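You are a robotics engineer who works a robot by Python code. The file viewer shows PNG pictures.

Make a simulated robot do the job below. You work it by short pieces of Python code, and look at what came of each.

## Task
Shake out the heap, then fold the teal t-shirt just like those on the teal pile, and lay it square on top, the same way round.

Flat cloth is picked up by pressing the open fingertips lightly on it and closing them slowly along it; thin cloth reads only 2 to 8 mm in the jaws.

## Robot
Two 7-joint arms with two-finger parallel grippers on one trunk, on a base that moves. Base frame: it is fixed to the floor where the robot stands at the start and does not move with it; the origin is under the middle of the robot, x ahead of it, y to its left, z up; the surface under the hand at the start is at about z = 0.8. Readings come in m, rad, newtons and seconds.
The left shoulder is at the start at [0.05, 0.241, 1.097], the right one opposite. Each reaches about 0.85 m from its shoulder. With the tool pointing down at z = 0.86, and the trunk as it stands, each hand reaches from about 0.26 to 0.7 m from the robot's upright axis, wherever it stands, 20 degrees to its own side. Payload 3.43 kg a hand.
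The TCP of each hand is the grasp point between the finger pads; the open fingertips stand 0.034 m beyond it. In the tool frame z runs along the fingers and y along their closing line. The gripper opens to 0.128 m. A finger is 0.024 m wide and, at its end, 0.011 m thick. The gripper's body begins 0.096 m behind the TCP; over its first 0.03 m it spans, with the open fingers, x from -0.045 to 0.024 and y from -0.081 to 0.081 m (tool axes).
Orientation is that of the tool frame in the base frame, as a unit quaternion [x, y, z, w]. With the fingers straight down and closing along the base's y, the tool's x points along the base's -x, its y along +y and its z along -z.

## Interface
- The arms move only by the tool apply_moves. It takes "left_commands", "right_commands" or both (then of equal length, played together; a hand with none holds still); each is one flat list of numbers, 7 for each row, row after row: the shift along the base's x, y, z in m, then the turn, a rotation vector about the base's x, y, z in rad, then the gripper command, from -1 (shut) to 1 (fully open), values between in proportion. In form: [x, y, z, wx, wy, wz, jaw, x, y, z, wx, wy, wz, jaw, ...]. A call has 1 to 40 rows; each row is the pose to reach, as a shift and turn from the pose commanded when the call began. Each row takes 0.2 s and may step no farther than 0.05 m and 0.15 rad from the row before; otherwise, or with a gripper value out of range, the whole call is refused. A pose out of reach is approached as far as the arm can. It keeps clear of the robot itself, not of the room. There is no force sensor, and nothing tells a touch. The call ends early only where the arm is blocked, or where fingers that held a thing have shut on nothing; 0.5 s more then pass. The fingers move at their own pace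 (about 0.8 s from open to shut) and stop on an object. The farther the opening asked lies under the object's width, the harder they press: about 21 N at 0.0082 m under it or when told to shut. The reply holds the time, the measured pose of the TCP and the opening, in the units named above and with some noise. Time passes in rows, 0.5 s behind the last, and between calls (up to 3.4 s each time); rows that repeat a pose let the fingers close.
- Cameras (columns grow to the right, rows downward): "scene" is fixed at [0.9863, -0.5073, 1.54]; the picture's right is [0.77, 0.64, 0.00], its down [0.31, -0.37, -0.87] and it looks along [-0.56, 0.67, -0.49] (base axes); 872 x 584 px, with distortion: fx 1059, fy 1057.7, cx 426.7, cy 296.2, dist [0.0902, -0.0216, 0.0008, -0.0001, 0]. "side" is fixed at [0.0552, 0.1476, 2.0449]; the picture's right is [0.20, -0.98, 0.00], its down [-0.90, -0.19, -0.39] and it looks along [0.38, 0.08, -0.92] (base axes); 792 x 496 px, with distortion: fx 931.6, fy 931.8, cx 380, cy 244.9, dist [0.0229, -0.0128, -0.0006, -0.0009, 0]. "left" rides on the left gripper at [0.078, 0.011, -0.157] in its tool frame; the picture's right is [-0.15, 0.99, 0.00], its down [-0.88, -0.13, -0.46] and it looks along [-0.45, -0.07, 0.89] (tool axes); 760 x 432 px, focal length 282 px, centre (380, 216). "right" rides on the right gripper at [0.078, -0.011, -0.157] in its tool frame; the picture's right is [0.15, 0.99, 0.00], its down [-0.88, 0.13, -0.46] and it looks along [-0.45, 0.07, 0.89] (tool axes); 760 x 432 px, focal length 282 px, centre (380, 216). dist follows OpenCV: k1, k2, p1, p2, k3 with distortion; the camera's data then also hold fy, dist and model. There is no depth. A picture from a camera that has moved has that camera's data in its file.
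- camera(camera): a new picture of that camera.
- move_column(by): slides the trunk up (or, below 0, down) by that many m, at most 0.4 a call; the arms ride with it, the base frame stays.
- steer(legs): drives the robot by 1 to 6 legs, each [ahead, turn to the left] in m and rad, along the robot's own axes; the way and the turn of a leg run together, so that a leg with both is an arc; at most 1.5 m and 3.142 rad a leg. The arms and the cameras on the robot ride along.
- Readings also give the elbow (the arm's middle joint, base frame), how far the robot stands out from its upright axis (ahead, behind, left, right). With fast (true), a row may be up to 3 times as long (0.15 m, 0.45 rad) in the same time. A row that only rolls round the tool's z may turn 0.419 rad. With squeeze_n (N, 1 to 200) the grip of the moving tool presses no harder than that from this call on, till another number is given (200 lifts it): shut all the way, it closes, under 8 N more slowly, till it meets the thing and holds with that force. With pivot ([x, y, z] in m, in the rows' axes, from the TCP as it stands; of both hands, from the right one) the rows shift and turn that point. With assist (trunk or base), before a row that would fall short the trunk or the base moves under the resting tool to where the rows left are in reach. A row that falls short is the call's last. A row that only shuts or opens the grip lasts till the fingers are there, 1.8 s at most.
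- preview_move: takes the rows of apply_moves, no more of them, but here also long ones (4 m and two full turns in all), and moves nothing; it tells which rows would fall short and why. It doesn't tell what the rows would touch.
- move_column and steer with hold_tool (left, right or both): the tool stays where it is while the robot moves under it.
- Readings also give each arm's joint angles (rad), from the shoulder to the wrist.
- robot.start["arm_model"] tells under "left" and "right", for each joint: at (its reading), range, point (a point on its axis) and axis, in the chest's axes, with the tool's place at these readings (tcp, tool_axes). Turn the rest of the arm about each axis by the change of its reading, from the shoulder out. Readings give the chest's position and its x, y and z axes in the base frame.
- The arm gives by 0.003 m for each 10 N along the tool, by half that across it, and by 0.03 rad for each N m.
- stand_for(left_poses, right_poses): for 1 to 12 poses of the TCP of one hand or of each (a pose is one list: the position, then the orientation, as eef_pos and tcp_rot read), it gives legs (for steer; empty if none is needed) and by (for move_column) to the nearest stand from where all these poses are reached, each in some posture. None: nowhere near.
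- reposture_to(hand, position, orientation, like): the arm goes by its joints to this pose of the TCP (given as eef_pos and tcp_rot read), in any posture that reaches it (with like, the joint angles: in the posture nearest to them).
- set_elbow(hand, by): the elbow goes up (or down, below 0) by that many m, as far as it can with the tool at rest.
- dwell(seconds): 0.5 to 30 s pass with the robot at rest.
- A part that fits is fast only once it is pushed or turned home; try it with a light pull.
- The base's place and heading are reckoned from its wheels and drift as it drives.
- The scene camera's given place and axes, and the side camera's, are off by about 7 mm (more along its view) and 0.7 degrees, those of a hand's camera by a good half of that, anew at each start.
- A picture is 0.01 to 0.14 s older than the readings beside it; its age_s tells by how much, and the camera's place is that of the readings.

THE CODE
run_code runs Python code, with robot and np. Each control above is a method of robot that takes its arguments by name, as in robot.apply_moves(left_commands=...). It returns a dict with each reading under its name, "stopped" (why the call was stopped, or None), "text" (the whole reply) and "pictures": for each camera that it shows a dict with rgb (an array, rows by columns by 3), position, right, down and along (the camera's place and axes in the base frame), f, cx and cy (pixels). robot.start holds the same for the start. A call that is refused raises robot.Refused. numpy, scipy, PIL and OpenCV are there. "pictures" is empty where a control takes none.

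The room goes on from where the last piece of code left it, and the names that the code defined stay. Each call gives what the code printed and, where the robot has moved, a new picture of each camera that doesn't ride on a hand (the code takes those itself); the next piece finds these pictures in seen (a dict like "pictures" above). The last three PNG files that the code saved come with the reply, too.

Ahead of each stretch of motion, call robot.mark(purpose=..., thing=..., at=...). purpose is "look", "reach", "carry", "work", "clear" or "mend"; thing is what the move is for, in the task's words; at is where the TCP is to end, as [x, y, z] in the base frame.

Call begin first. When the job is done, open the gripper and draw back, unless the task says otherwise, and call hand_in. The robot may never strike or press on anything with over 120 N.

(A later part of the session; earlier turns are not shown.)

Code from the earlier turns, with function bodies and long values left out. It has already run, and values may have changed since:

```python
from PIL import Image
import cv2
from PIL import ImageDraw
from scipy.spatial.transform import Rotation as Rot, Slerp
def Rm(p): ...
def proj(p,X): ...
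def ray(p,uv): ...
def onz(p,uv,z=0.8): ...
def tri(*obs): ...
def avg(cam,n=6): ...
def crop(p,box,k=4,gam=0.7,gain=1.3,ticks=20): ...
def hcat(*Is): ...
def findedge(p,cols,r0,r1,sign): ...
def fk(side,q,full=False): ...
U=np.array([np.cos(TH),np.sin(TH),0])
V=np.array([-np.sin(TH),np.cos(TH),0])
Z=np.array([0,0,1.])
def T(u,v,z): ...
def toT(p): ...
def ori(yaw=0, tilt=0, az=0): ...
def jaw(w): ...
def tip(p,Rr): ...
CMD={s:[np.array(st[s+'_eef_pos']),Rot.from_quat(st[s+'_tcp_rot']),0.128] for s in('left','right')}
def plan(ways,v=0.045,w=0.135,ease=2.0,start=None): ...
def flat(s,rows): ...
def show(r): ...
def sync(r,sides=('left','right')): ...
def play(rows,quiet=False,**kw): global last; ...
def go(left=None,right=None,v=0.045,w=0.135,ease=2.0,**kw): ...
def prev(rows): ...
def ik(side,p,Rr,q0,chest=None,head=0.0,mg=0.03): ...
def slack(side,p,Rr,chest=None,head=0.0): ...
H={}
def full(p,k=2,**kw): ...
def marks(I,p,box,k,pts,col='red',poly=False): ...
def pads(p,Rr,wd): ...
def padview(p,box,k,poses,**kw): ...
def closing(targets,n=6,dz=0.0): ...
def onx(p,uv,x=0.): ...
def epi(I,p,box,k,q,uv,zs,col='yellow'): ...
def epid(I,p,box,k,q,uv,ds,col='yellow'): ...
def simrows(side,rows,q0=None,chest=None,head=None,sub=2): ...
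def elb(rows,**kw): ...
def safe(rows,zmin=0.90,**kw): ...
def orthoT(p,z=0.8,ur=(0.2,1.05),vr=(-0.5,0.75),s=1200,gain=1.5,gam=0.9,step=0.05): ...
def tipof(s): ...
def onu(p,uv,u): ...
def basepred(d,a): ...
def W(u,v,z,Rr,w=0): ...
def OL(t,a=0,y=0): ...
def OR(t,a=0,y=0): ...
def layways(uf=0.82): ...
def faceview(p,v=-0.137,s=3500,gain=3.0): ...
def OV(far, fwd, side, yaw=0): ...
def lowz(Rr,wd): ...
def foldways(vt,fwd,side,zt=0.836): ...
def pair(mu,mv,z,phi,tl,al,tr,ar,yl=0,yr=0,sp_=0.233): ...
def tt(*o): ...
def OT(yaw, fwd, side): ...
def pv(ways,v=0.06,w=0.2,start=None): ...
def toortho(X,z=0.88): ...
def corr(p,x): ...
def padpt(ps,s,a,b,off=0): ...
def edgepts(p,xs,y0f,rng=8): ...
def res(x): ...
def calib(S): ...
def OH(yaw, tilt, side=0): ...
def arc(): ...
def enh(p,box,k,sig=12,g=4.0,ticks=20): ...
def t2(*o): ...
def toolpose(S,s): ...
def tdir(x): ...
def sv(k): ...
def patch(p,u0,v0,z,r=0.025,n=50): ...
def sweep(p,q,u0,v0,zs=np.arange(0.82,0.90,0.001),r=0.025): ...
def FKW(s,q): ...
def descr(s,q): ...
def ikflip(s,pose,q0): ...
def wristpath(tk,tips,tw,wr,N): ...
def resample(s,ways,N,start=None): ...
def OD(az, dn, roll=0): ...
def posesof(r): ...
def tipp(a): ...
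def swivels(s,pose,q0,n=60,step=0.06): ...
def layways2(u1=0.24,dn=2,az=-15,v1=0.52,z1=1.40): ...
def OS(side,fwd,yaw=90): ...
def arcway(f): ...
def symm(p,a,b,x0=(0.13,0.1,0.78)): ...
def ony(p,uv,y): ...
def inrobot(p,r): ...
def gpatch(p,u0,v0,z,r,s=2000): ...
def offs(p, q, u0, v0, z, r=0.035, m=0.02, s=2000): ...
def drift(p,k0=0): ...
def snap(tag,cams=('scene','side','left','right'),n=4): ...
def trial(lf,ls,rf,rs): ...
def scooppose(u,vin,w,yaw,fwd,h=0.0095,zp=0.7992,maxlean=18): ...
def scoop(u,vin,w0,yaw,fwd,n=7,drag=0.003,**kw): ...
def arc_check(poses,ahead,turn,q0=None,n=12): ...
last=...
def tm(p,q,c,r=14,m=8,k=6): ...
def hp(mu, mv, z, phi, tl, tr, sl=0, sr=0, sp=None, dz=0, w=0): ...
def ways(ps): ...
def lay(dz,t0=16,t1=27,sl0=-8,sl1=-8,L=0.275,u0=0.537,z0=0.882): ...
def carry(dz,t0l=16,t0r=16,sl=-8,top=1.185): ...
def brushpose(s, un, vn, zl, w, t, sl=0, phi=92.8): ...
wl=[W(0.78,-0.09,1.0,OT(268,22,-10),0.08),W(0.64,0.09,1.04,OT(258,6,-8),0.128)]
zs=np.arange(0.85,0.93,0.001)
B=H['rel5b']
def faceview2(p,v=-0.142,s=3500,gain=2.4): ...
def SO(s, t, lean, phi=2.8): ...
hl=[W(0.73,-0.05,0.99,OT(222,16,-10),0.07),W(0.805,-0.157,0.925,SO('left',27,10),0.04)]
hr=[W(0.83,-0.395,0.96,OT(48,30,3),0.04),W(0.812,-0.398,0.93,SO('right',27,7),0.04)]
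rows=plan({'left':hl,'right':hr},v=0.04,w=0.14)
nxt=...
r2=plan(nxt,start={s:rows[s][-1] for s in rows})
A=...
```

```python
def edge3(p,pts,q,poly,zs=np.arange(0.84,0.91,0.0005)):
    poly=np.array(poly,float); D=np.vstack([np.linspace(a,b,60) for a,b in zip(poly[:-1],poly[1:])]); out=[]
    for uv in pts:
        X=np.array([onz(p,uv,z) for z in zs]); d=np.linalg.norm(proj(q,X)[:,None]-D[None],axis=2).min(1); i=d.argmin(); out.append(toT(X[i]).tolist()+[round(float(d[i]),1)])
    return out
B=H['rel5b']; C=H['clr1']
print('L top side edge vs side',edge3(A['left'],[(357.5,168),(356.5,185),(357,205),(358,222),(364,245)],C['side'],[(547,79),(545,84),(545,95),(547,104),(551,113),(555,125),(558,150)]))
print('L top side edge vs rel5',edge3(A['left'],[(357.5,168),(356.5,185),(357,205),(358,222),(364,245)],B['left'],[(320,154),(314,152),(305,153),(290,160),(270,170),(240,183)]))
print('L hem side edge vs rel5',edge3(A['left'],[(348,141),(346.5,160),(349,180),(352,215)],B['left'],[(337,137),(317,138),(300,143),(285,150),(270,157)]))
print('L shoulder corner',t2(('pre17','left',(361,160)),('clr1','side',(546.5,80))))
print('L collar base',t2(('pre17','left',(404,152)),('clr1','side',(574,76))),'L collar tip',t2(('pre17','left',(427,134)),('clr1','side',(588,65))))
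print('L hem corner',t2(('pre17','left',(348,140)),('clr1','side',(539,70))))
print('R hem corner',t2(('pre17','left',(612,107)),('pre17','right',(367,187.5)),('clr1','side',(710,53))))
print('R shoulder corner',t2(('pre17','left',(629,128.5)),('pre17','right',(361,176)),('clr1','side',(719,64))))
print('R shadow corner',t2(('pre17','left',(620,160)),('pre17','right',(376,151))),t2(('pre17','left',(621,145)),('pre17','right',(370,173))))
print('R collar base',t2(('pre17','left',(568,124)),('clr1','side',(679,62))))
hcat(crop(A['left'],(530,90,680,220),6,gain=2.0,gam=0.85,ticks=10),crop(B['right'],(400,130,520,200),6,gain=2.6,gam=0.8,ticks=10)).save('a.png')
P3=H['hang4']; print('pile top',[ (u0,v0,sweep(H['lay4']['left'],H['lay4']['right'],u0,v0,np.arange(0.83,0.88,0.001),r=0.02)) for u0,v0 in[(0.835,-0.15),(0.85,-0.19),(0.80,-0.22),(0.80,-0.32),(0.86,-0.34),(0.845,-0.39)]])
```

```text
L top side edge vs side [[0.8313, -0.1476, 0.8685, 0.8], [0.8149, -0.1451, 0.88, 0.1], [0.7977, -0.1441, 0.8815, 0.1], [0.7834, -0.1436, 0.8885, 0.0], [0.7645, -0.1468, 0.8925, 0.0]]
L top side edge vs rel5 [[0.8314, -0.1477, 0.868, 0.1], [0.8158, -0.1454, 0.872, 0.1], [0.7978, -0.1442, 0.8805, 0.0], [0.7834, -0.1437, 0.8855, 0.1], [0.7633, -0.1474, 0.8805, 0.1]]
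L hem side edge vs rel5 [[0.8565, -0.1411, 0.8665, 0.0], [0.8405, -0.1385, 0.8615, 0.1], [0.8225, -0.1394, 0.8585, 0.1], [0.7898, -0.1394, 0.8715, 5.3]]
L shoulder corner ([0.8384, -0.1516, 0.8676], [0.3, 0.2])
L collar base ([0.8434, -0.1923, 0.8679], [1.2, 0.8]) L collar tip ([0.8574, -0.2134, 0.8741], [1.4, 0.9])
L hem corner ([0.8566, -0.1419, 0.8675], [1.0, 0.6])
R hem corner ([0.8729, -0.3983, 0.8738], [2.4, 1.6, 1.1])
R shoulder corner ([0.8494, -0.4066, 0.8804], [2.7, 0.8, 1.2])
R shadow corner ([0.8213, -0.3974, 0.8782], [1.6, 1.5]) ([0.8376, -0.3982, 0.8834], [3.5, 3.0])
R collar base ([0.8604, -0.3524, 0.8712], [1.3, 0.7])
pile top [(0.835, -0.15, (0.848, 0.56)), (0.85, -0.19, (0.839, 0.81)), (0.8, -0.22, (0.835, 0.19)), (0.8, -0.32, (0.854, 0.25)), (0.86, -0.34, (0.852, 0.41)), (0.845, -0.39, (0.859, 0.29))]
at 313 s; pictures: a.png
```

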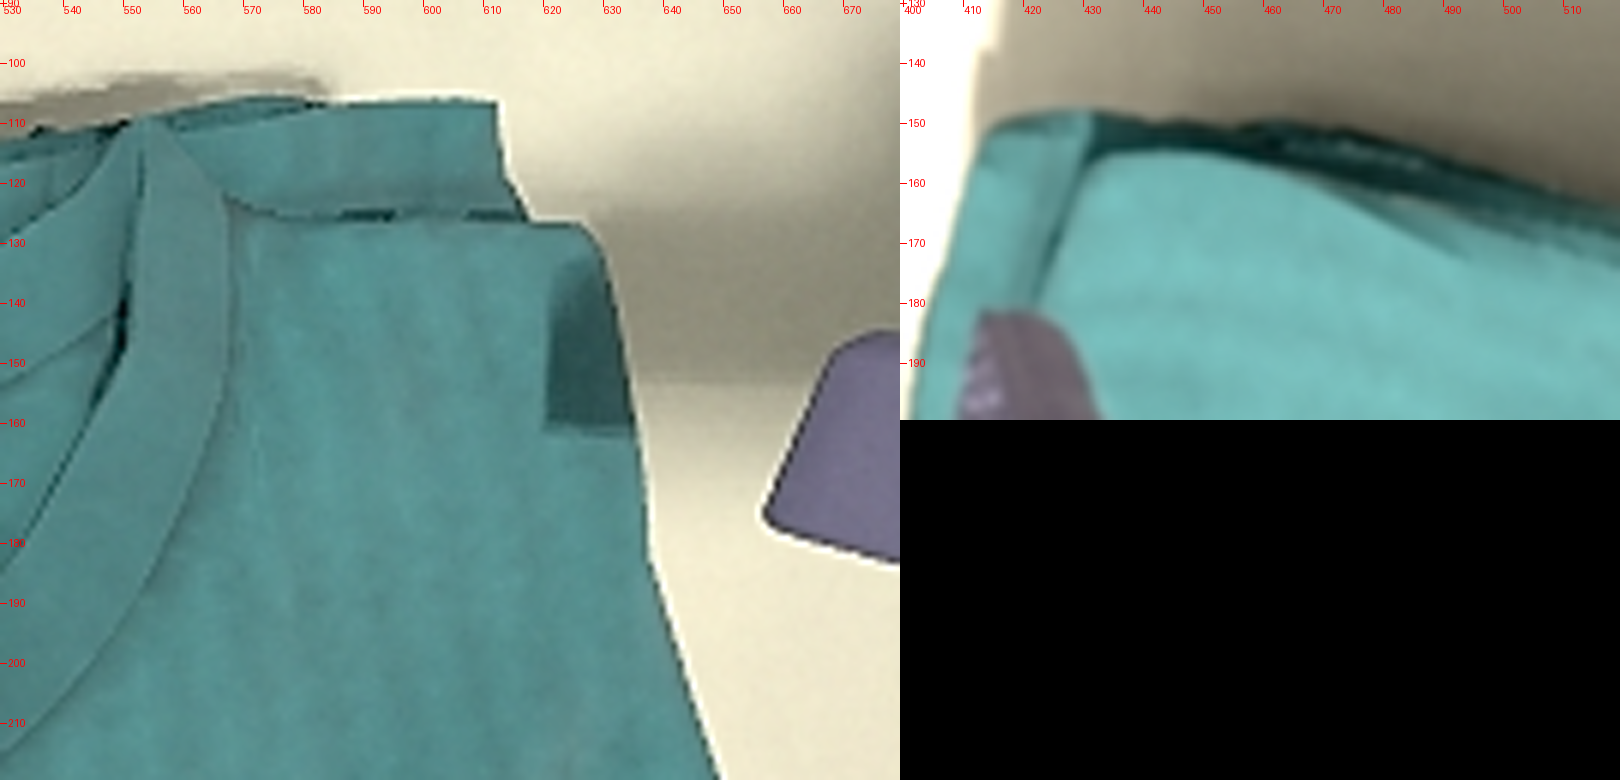

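```python
def sidepose(s,u,vin,zl,w,t,lean,jw=None):
    # place by the inner finger's pad-side bottom edge (u,vin) and the lowest corner of both fingers
    Rr=SO(s,t,lean); sg=1 if s=='left' else -1
    q=[np.array([toT(c) for c in f]) for f in pads(tip([0,0,0],Rr),Rr,max(w,0.004))]; inner=min(q,key=lambda a:sg*a[:,1].mean()); c=inner[:2].mean(0)
    return list(W(u-c[0],vin-c[1],zl-min(a[:,2].min() for a in q),Rr,w if jw is None else jw))
PL=dict(u=0.819,vin=-0.174,z=0.8665,t=27,lean=1.0); PR=dict(u=0.829,vin=-0.382,z=0.8695,t=29,lean=0.5)
gs={s:sidepose(s,P['u'],P['vin'],P['z'],0.04,P['t'],P['lean']) for s,P in(('left',PL),('right',PR))}
hcat(padview(A['left'],(320,120,440,240),7,[gs['left']],gain=2.2),padview(A['right'],(320,110,440,230),7,[gs['right']],gain=2.0)).save('a.png')
land=plan({s:[(gs[s][0]+Z*0.022,gs[s][1],0.04),gs[s]] for s in gs},v=0.02)
ws=np.linspace(0.04,0.005,6); js=list(ws[2:])+[0.0]
cl={s:[sidepose(s,P['u'],P['vin']+sg*0.003*(i+1)/5,P['z'],w,P['t'],P['lean']+i,j) for i,(w,j) in enumerate(zip(ws[1:],js))] for s,P,sg in(('left',PL,1),('right',PR,-1))}
print(safe({s:land[s]+cl[s] for s in land}))
```

```text
left elbow zmin 1.126 wrist zmin 1.113 elbow end [0.464 0.187 1.129] err 0.0003 q [ 1.71 -0.25 -2.    0.49 -1.46  1.16  1.06]
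right elbow zmin 1.109 wrist zmin 1.112 elbow end [ 0.483 -0.292  1.109] err 0.0002 q [ 1.62  0.37 -1.65  0.6   1.74 -1.07 -0.03]
9 rows: every row is in reach
True
at 313 s; pictures: scene, side, a.png
```

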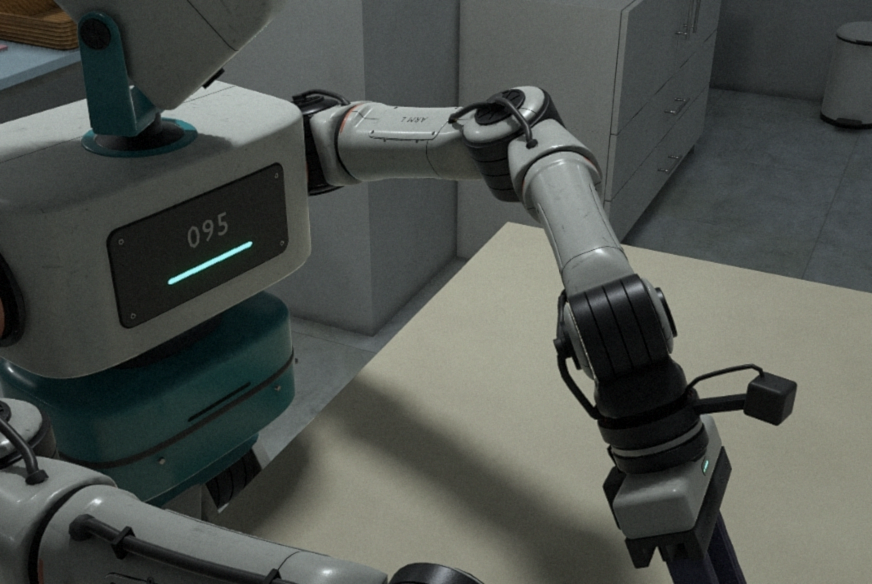

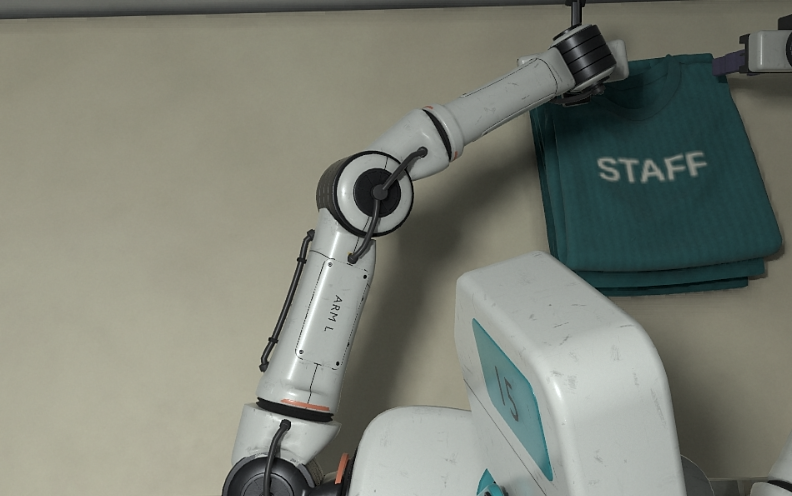

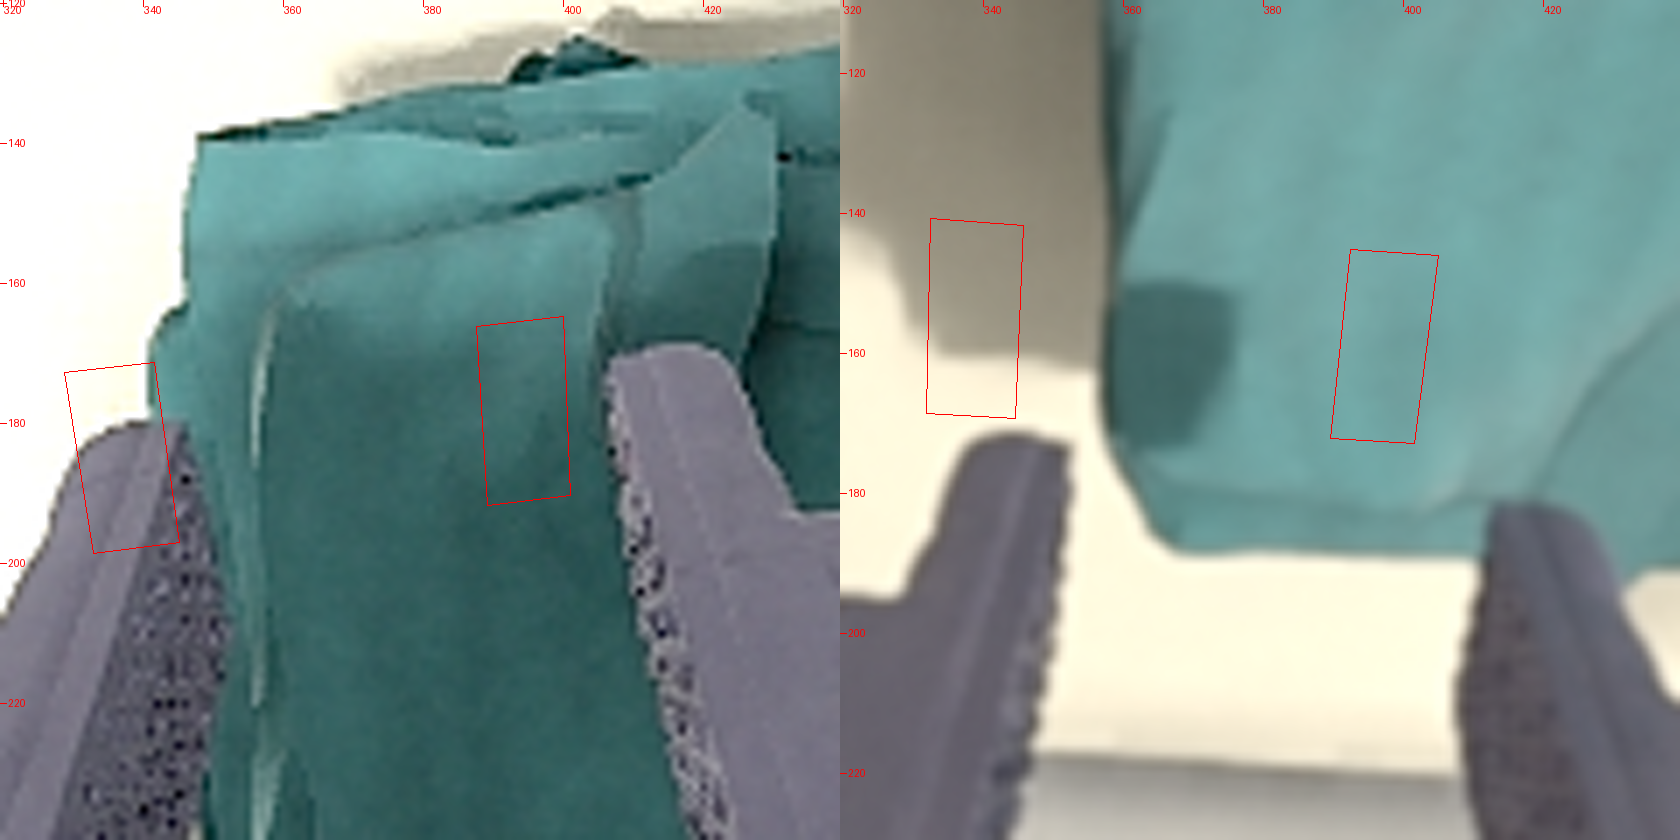

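```python
play(land); B=snap('g17a',cams=('left','right','side'),n=5)
hcat(crop(B['left'],(310,120,450,250),6,gain=2.4,gam=0.85,ticks=10),crop(B['right'],(320,120,460,250),6,gain=2.2,gam=0.85,ticks=10)).save('a.png')
hcat(crop(B['left'],(560,70,760,230),4,gain=2.2,gam=0.85,ticks=10),crop(B['right'],(540,120,740,280),4,gain=2.4,gam=0.85,ticks=10)).save('b.png')
crop(B['side'],(680,30,780,110),10,gain=2.6).save('c.png')
```

```text
t=314.4 stopped=None
 left: [0.8158, 0.0423, 0.9031] T[ 0.8023 -0.1538  0.9031] err [-0.0004  0.0003  0.0003] 0.005 w=0.0395 q=[1.719, -0.255, -2.014, 0.496, -1.477, 1.203, 1.052]
 right: [0.8862, -0.1968, 0.9058] T[ 0.8135 -0.4028  0.9058] err [-0.0001  0.0002  0.0005] 0.004 w=0.0403 q=[1.621, 0.361, -1.653, 0.597, 1.677, -1.068, -0.033]
 chest [0.1254, 0.03, 1.0956] base [0.1281, 0.0311, 0.033]
at 314 s; pictures: scene, side, a.png, b.png, c.png
```

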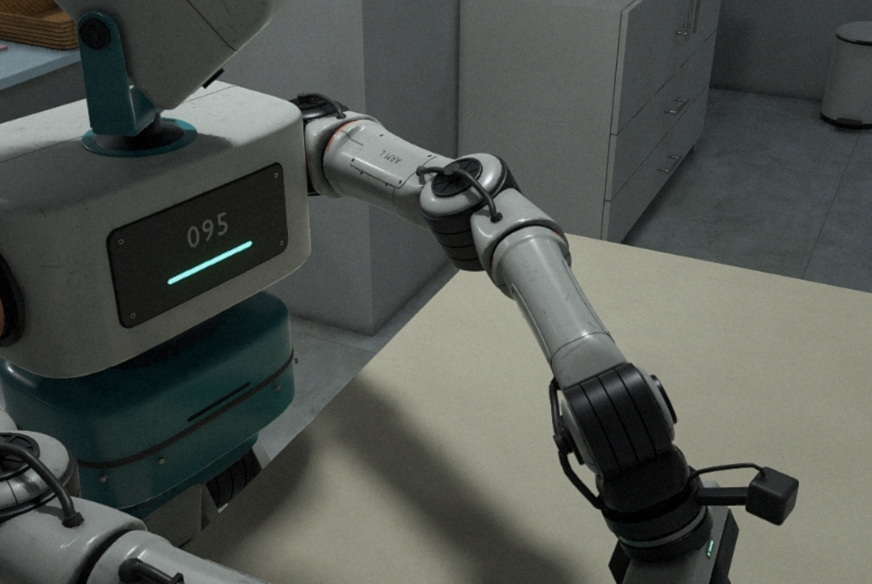

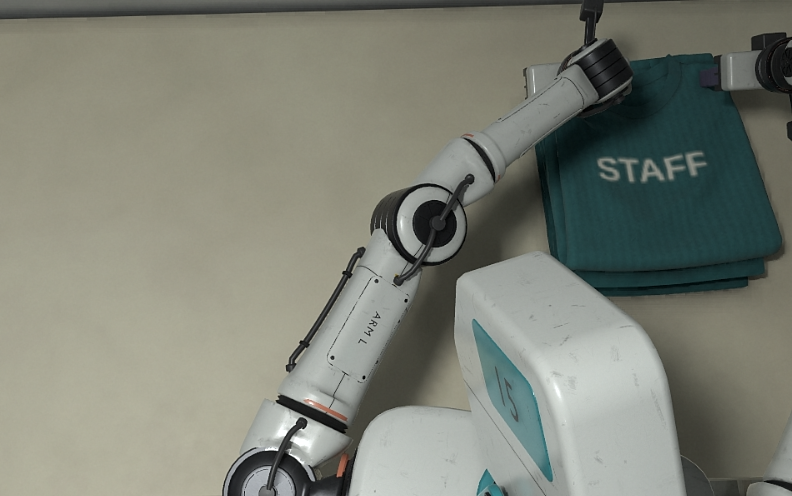

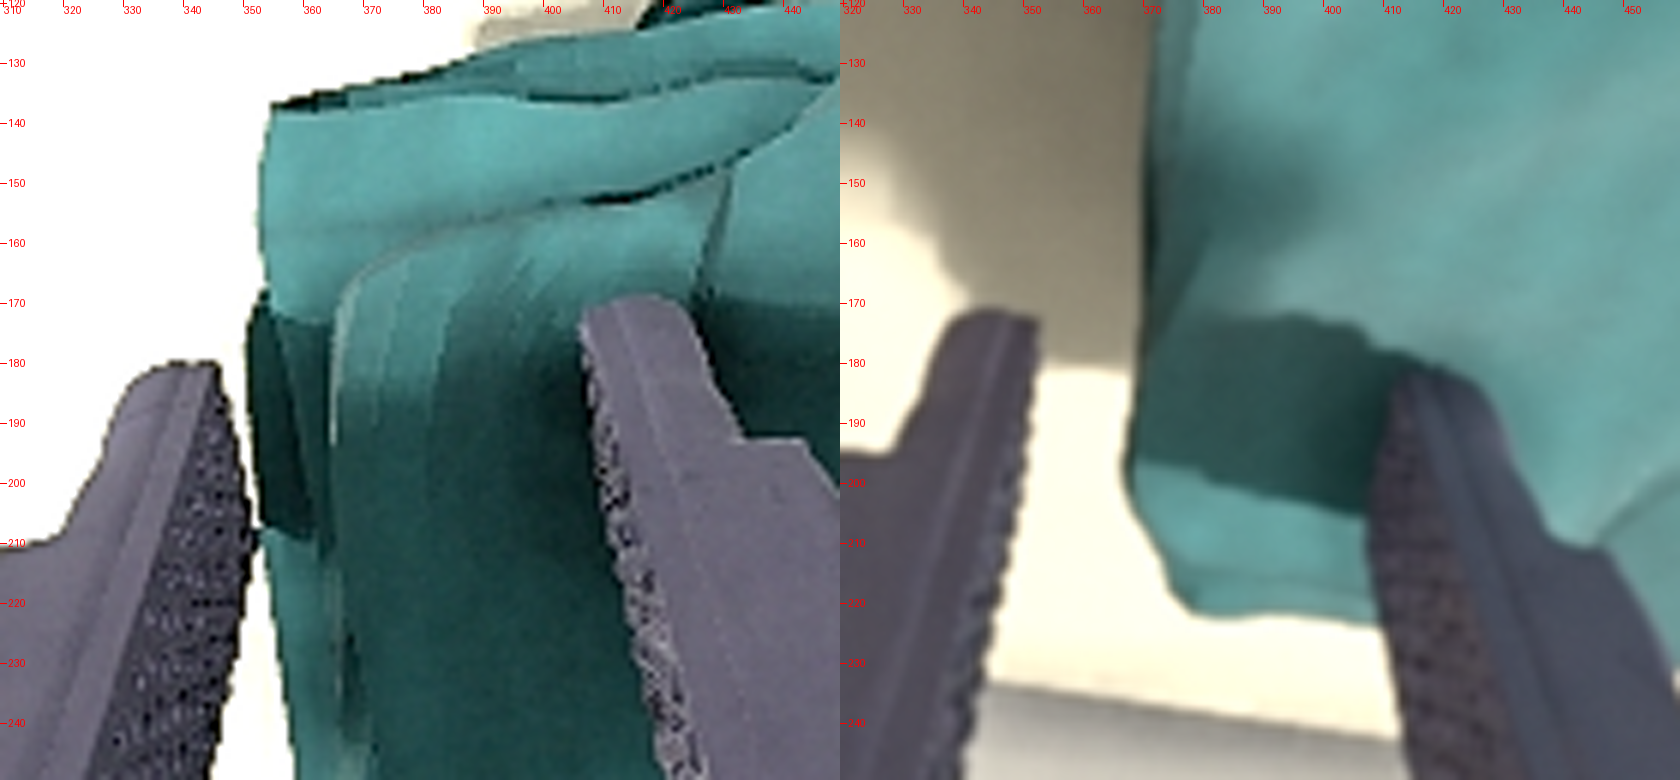

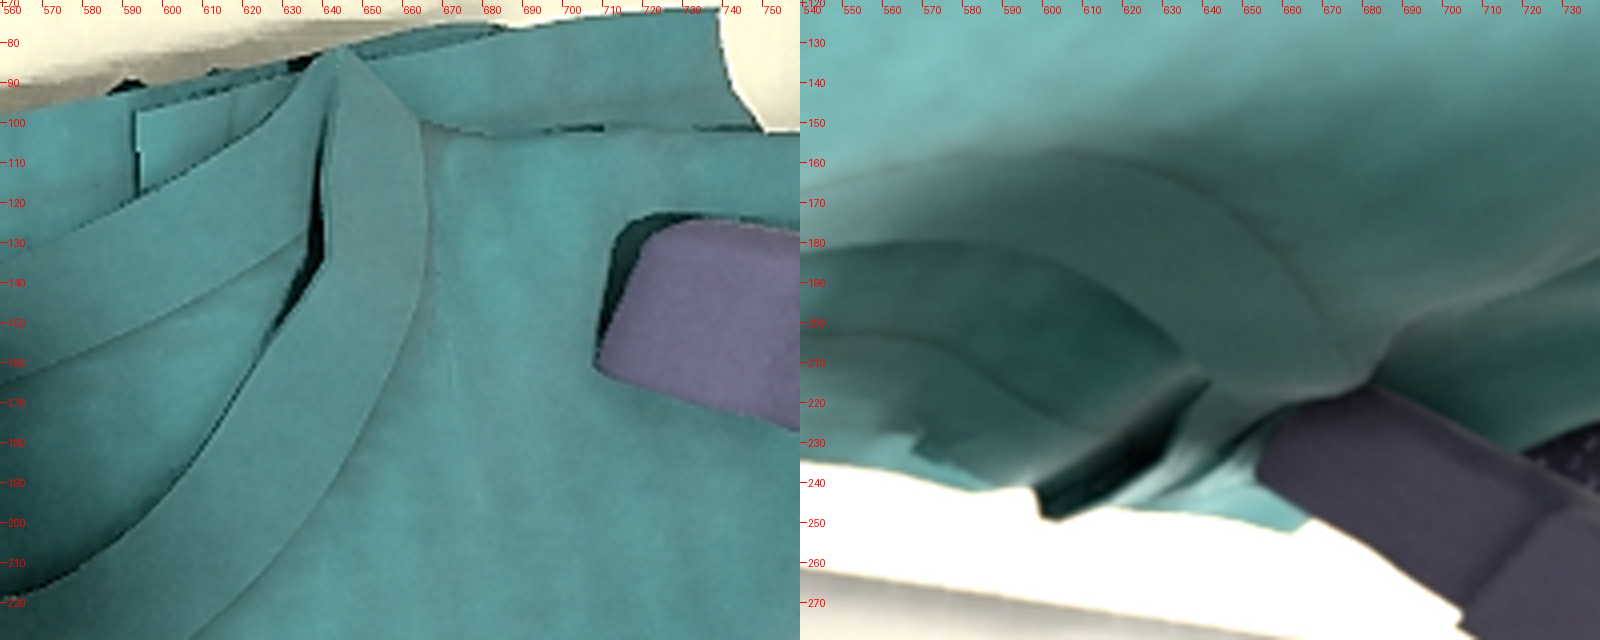

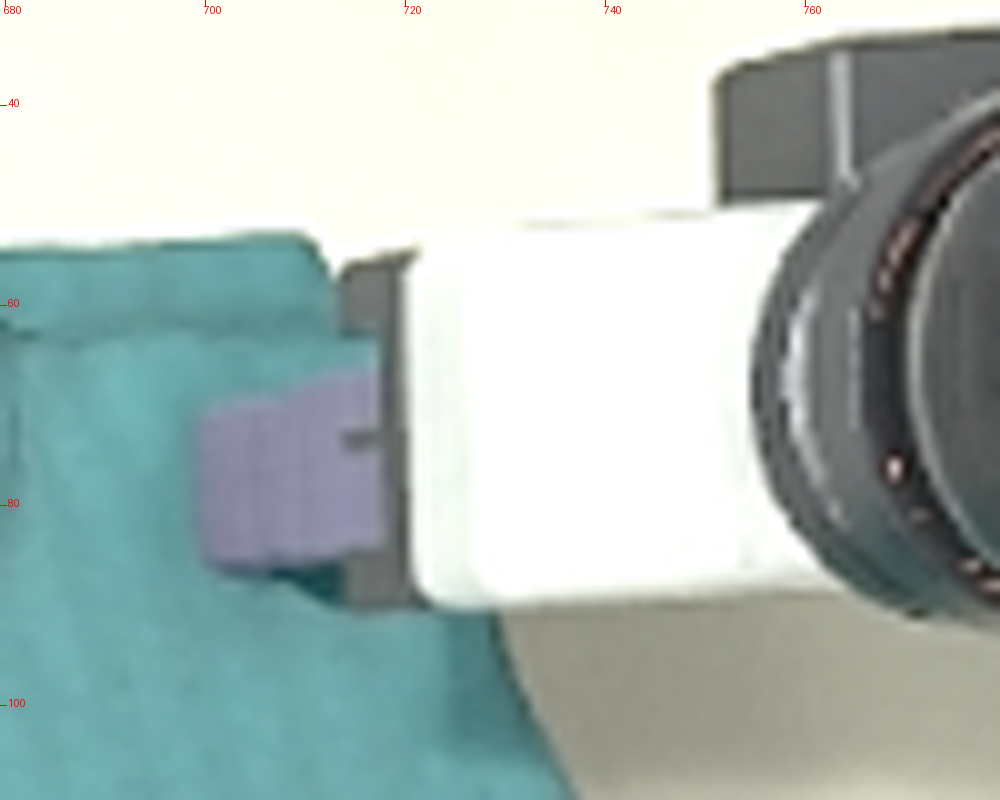

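```python
crop(B['right'],(345,100,405,230),8,gain=2.6,gam=0.85,ticks=10).save('a.png')
print('R edge',edge3(B['side'],[(729,90),(731,96),(735,105)],B['right'],[(367,198),(369,182),(375,170),(381,158),(380,140),(378,120)]))
print('R edge b',edge3(B['side'],[(729,90),(731,96),(735,105)],B['right'],[(367,198),(369,182),(370,160),(371,140),(372,120)]))
print('R shoulder pt',t2(('g17a','left',(750,102)),('g17a','side',(713,62.5))),'collar base',t2(('g17a','left',(664,100)),('g17a','side',(679,62))))
print([[toT(c).tolist() for c in q[:2]] for q in pads(*posesof(last)[1])])
print([[toT(c).tolist() for c in q[:2]] for q in pads(*posesof(last)[0])])
for z in(0.865,0.87,0.875): print(z,toT(onz(B['left'],(365,205),z)),toT(onz(B['right'],(369,185),z)))
```

```text
R edge [[0.799, -0.4102, 0.886, 0.2], [0.7864, -0.4094, 0.89, 0.1], [0.7704, -0.4117, 0.8915, 0.2]]
R edge b [[0.803, -0.4132, 0.8795, 0.2], [0.7928, -0.4143, 0.8795, 0.1], [0.776, -0.4161, 0.882, 0.1]]
R shoulder pt ([0.8537, -0.4, 0.877], [2.2, 0.7]) collar base ([0.8622, -0.3534, 0.8694], [3.0, 1.1])
[[[0.8416, -0.4213, 0.8817], [0.8206, -0.4222, 0.87]], [[0.8395, -0.381, 0.8822], [0.8185, -0.382, 0.8705]]]
[[[0.8062, -0.1346, 0.867], [0.8275, -0.1333, 0.8779]], [[0.8082, -0.174, 0.8678], [0.8295, -0.1727, 0.8788]]]
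0.865 [ 0.8087 -0.1442  0.865 ] [ 0.8374 -0.4097  0.865 ]
0.87 [ 0.8085 -0.1447  0.87  ] [ 0.8314 -0.4102  0.87  ]
0.875 [ 0.8083 -0.1451  0.875 ] [ 0.8255 -0.4106  0.875 ]
at 314 s; pictures: a.png
```

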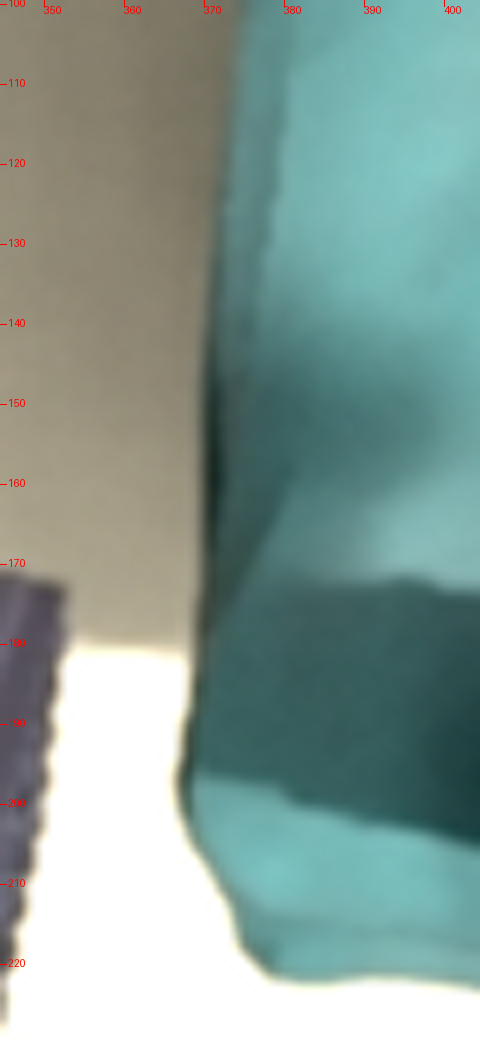

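```python
r=play(cl); A=snap('g17',n=5)
hcat(crop(A['left'],(310,110,450,250),6,gain=2.4,gam=0.85,ticks=10),crop(A['right'],(320,110,460,250),6,gain=2.2,gam=0.85,ticks=10)).save('a.png')
hcat(full(A['left'],1,gain=1.6),full(A['right'],1,gain=1.6)).save('b.png')
```

```text
t=315.6 stopped=None
 left: [0.8196, 0.0306, 0.9039] T[ 0.8032 -0.1661  0.9039] err [-0.0002  0.0005  0.0006] 0.004 w=0.0046 q=[1.712, -0.253, -1.99, 0.483, -1.463, 1.164, 1.059]
 right: [0.8829, -0.1851, 0.9067] T[ 0.8131 -0.3906  0.9067] err [0.0004 0.     0.0007] 0.003 w=0.0034 q=[1.611, 0.361, -1.614, 0.592, 1.71, -1.08, -0.033]
 chest [0.1254, 0.03, 1.0955] base [0.1281, 0.0311, 0.033]
at 316 s; pictures: scene, side, a.png, b.png
```

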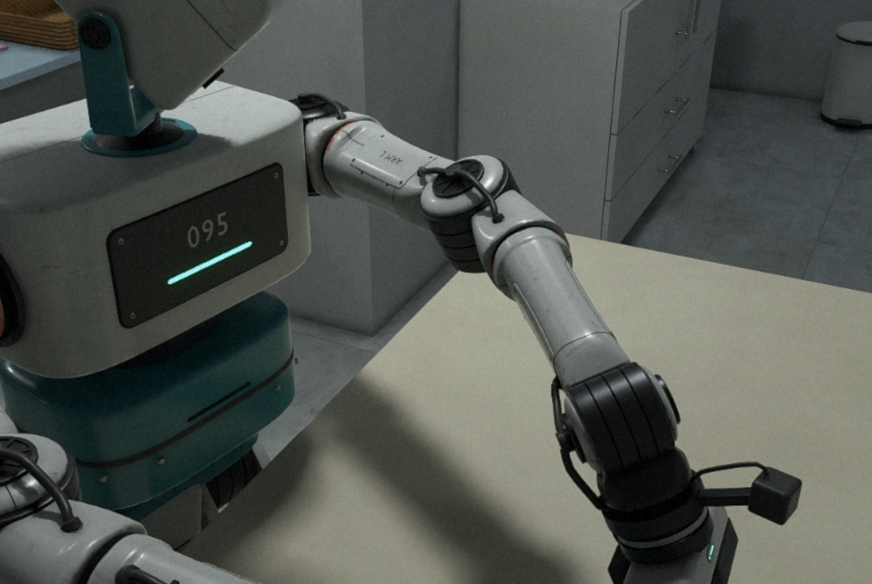

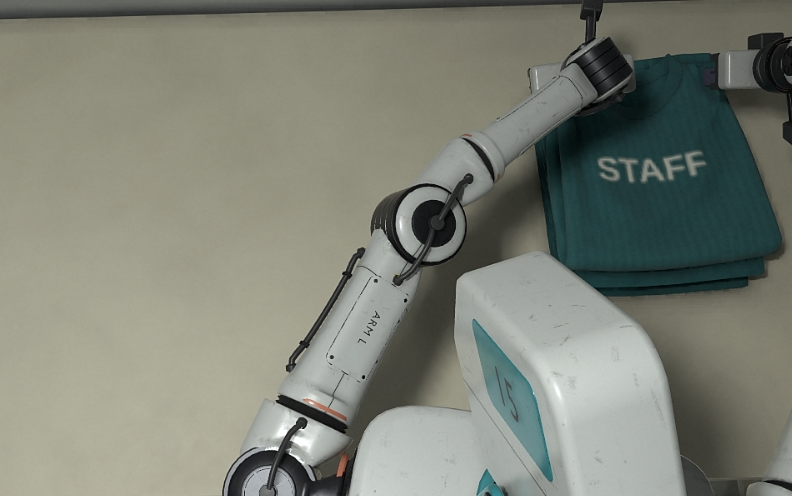

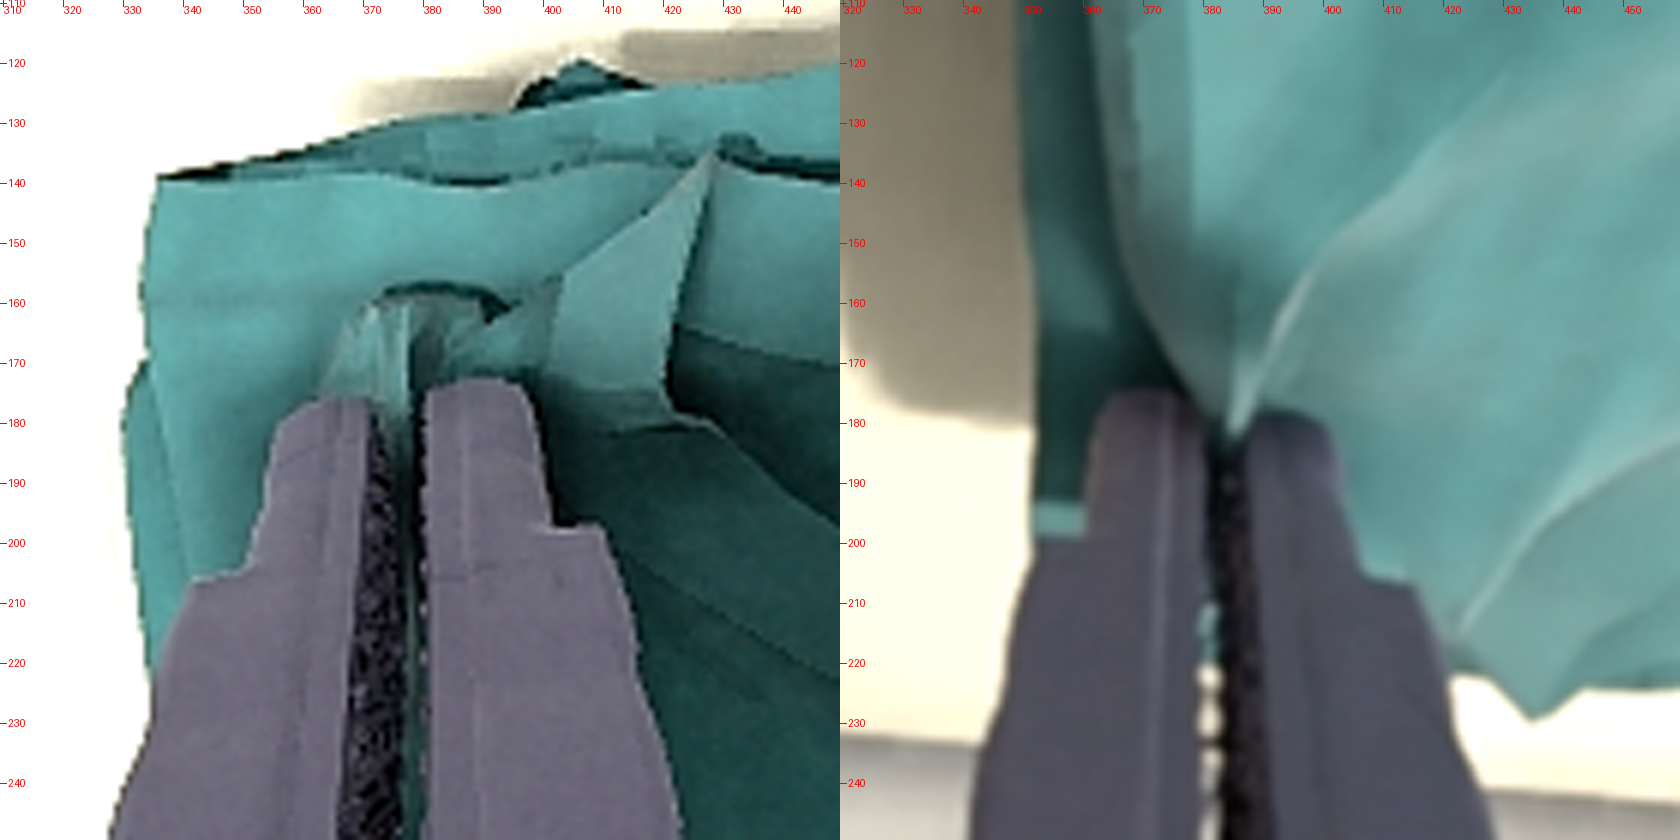

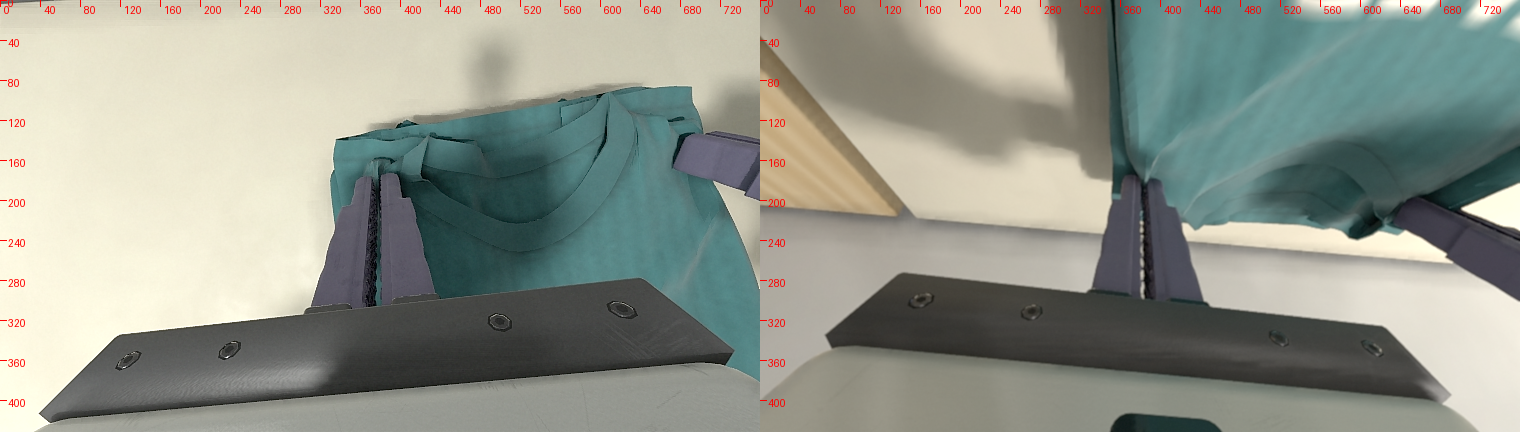

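```python
wl=[sidepose('left',0.830,-0.168,0.876,0.004,28.5,6,0.0),sidepose('left',0.849,-0.1635,0.877,0.004,31,8,0.0)]
wr=[sidepose('right',0.841,-0.3865,0.879,0.004,31,4,0.0),sidepose('right',0.862,-0.389,0.880,0.004,35.5,3,0.0)]
rows=plan({'left':wl,'right':wr},v=0.009,ease=1.5)
if safe(rows):
    play(rows); A=snap('pull17',n=6)
    hcat(orthoT(A['left'],0.87,(0.70,0.93),(-0.45,-0.10),2400,gain=1.8,step=0.02),orthoT(H['g17']['left'],0.87,(0.70,0.93),(-0.45,-0.10),2400,gain=1.8,step=0.02)).save('a.png')
    hcat(full(A['left'],1,gain=1.6),full(A['right'],1,gain=1.6)).save('b.png')
    crop(A['side'],(515,20,792,305),4,gain=2.8,gam=0.9,ticks=10).save('c.png')
```

```text
left elbow zmin 1.130 wrist zmin 1.114 elbow end [0.467 0.198 1.13 ] err 0.0003 q [ 1.71 -0.22 -2.    0.49 -1.49  1.07  1.07]
right elbow zmin 1.103 wrist zmin 1.107 elbow end [ 0.487 -0.276  1.103] err 0.0003 q [ 1.6   0.31 -1.6   0.5   1.7  -0.97 -0.08]
5 rows: every row is in reach
t=317.3 stopped=None
 left: [0.845, 0.0447, 0.9138] T[ 0.8312 -0.1584  0.9138] err [ 0.     -0.0001  0.    ] 0.004 w=0.0046 q=[1.719, -0.208, -1.998, 0.51, -1.497, 1.07, 1.079]
 right: [0.9113, -0.1801, 0.9148] T[ 0.8419 -0.3926  0.9148] err [-0.0007  0.0007 -0.0004] 0.004 w=0.0034 q=[1.593, 0.319, -1.587, 0.522, 1.679, -0.967, -0.07]
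 chest [0.1256, 0.0299, 1.0955] base [0.1281, 0.0311, 0.033]
at 317 s; pictures: scene, side, a.png, b.png, c.png
```

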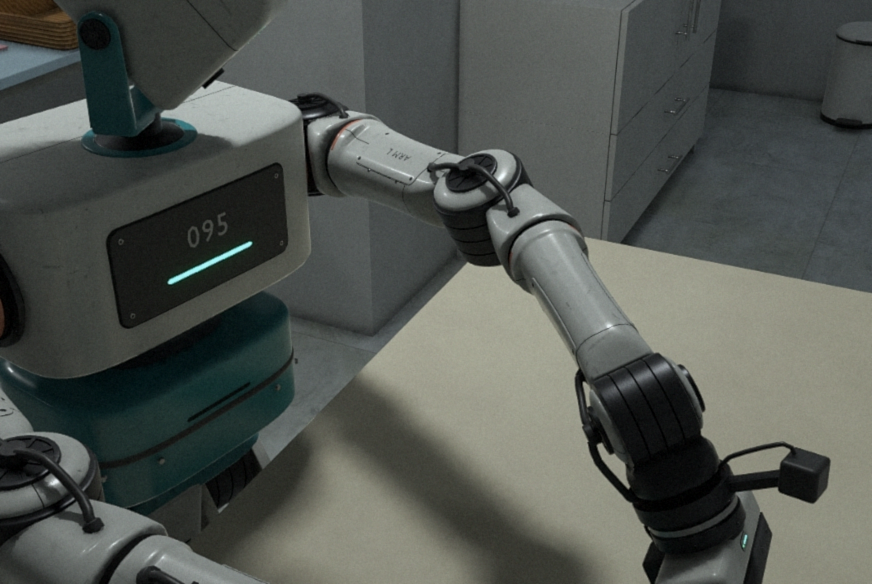

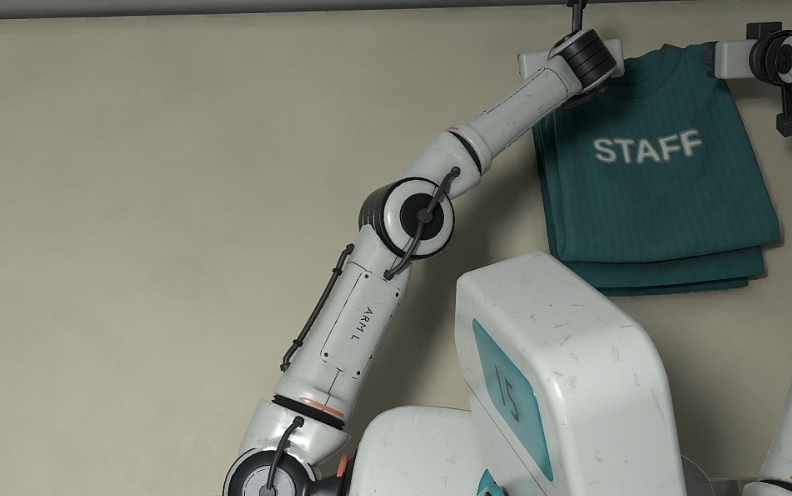

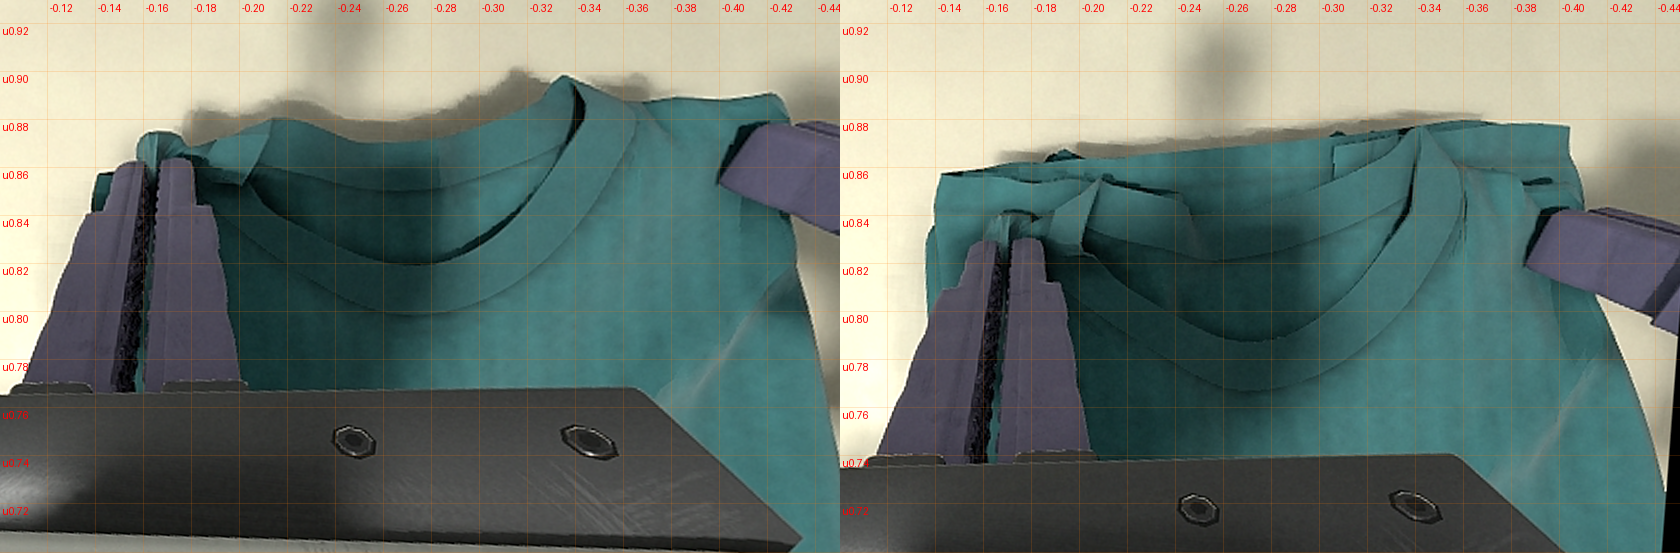

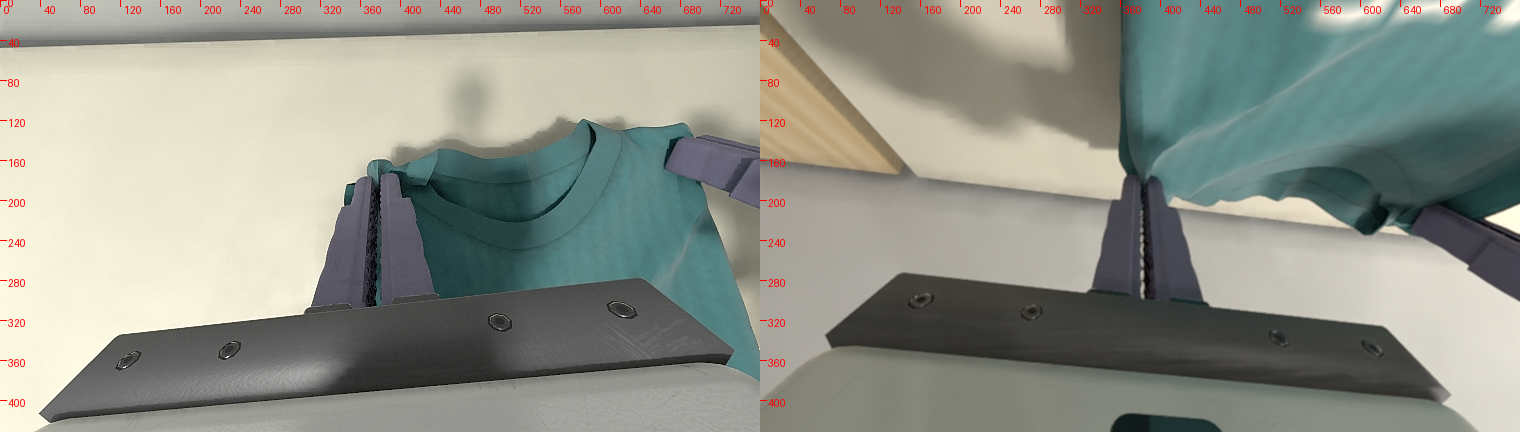

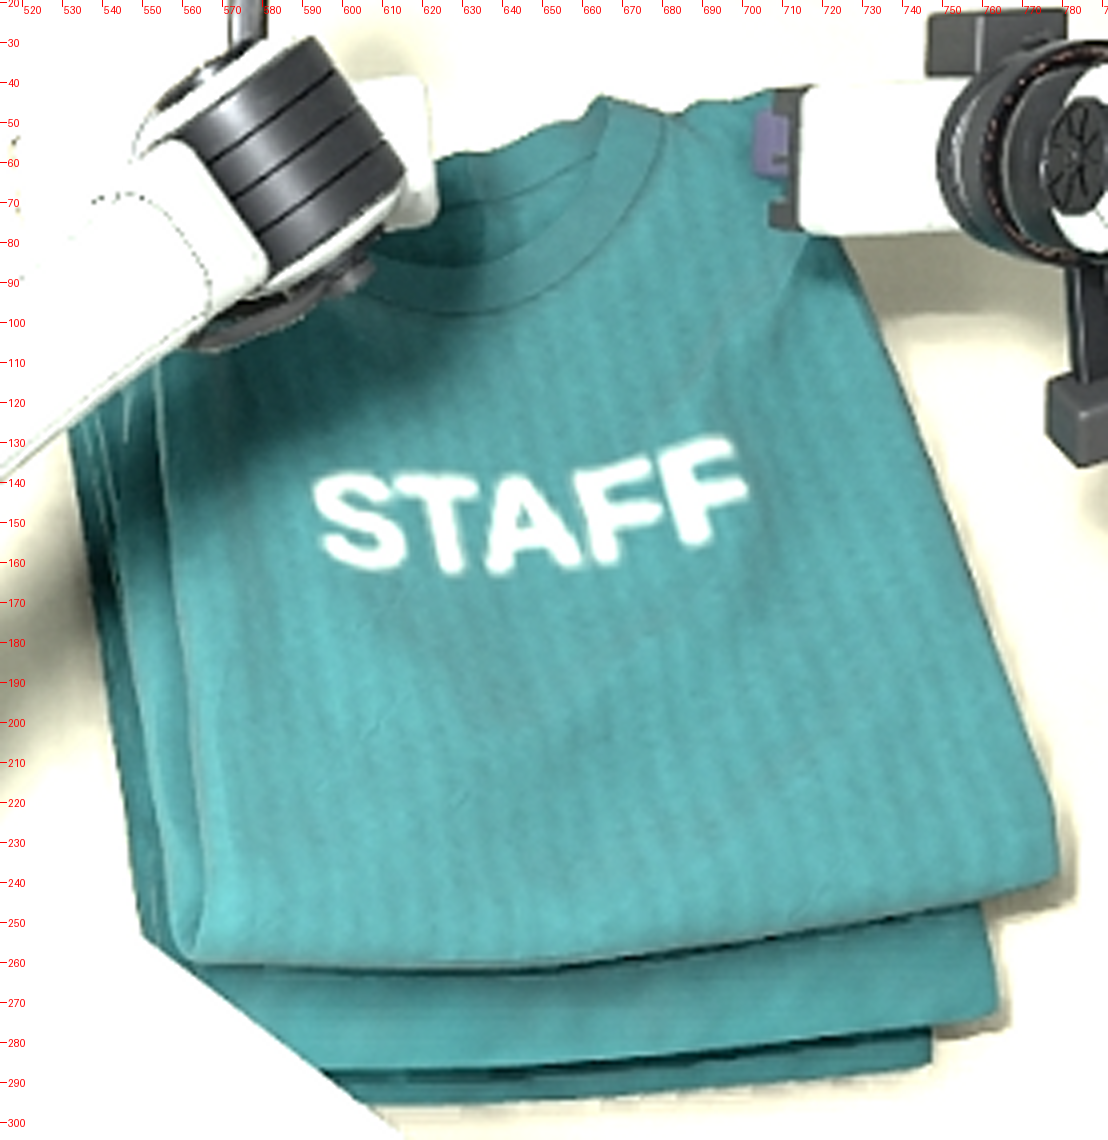

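```python
tab=[(0.003,-0.003,0.0),(0.004,-0.004,0.014),(0.008,-0.005,0.022),(0.018,-0.005,0.025),(0.030,-0.005,0.025),(0.041,-0.002,0.028)]
ra={'left':[sidepose('left',0.849-0.05*d,-0.1635+d,0.877+dz,w,31,8-190*d) for d,dz,w in tab],'right':[sidepose('right',0.862-0.05*d,-0.389-(d-0.002),0.880+dz,w,35.5+20*d,3-110*d) for d,dz,w in tab]}
rb=plan({'left':[sidepose('left',0.84,-0.122,0.905,0.035,30,2),W(0.80,-0.125,0.955,OT(200,23,-6),0.04)],'right':[sidepose('right',0.853,-0.43,0.908,0.035,35,-1),W(0.81,-0.42,0.955,OT(20,27,0),0.04)]},v=0.028,ease=1.5,start={s:ra[s][-1] for s in ra})
if safe({s:ra[s]+rb[s] for s in ra}):
    play({s:ra[s]+rb[s] for s in ra}); A=snap('rel6',n=6)
    orthoT(A['left'],0.87,(0.70,0.93),(-0.45,-0.10),3600,gain=1.8,step=0.02).save('a.png')
    hcat(full(A['left'],1,gain=1.6),full(A['right'],1,gain=1.6)).save('b.png')
    crop(A['side'],(515,20,792,305),4,gain=2.8,gam=0.9,ticks=10).save('c.png')
```

```text
left elbow zmin 1.130 wrist zmin 1.110 elbow end [0.462 0.256 1.193] err 0.0003 q [ 1.91 -0.02 -1.92  0.8  -1.37  1.26  1.38]
right elbow zmin 1.098 wrist zmin 1.100 elbow end [ 0.476 -0.299  1.149] err 0.0003 q [ 1.76  0.39 -1.63  0.61  1.65 -1.25 -0.33]
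11 rows: every row is in reach
t=320.1 stopped=None
 left: [0.7935, 0.0698, 0.9863] T[ 0.7872 -0.1218  0.9863] err [0.0005 0.0001 0.0002] 0.004 w=0.0388 q=[1.923, -0.026, -1.946, 0.803, -1.346, 1.251, 1.388]
 right: [0.8715, -0.2174, 0.9848] T[ 0.7943 -0.4193  0.9848] err [-0.0004  0.0006 -0.0005] 0.005 w=0.0391 q=[1.768, 0.389, -1.669, 0.621, 1.681, -1.234, -0.326]
 chest [0.1259, 0.03, 1.0967] base [0.1281, 0.0311, 0.033]
at 320 s; pictures: scene, side, a.png, b.png, c.png
```

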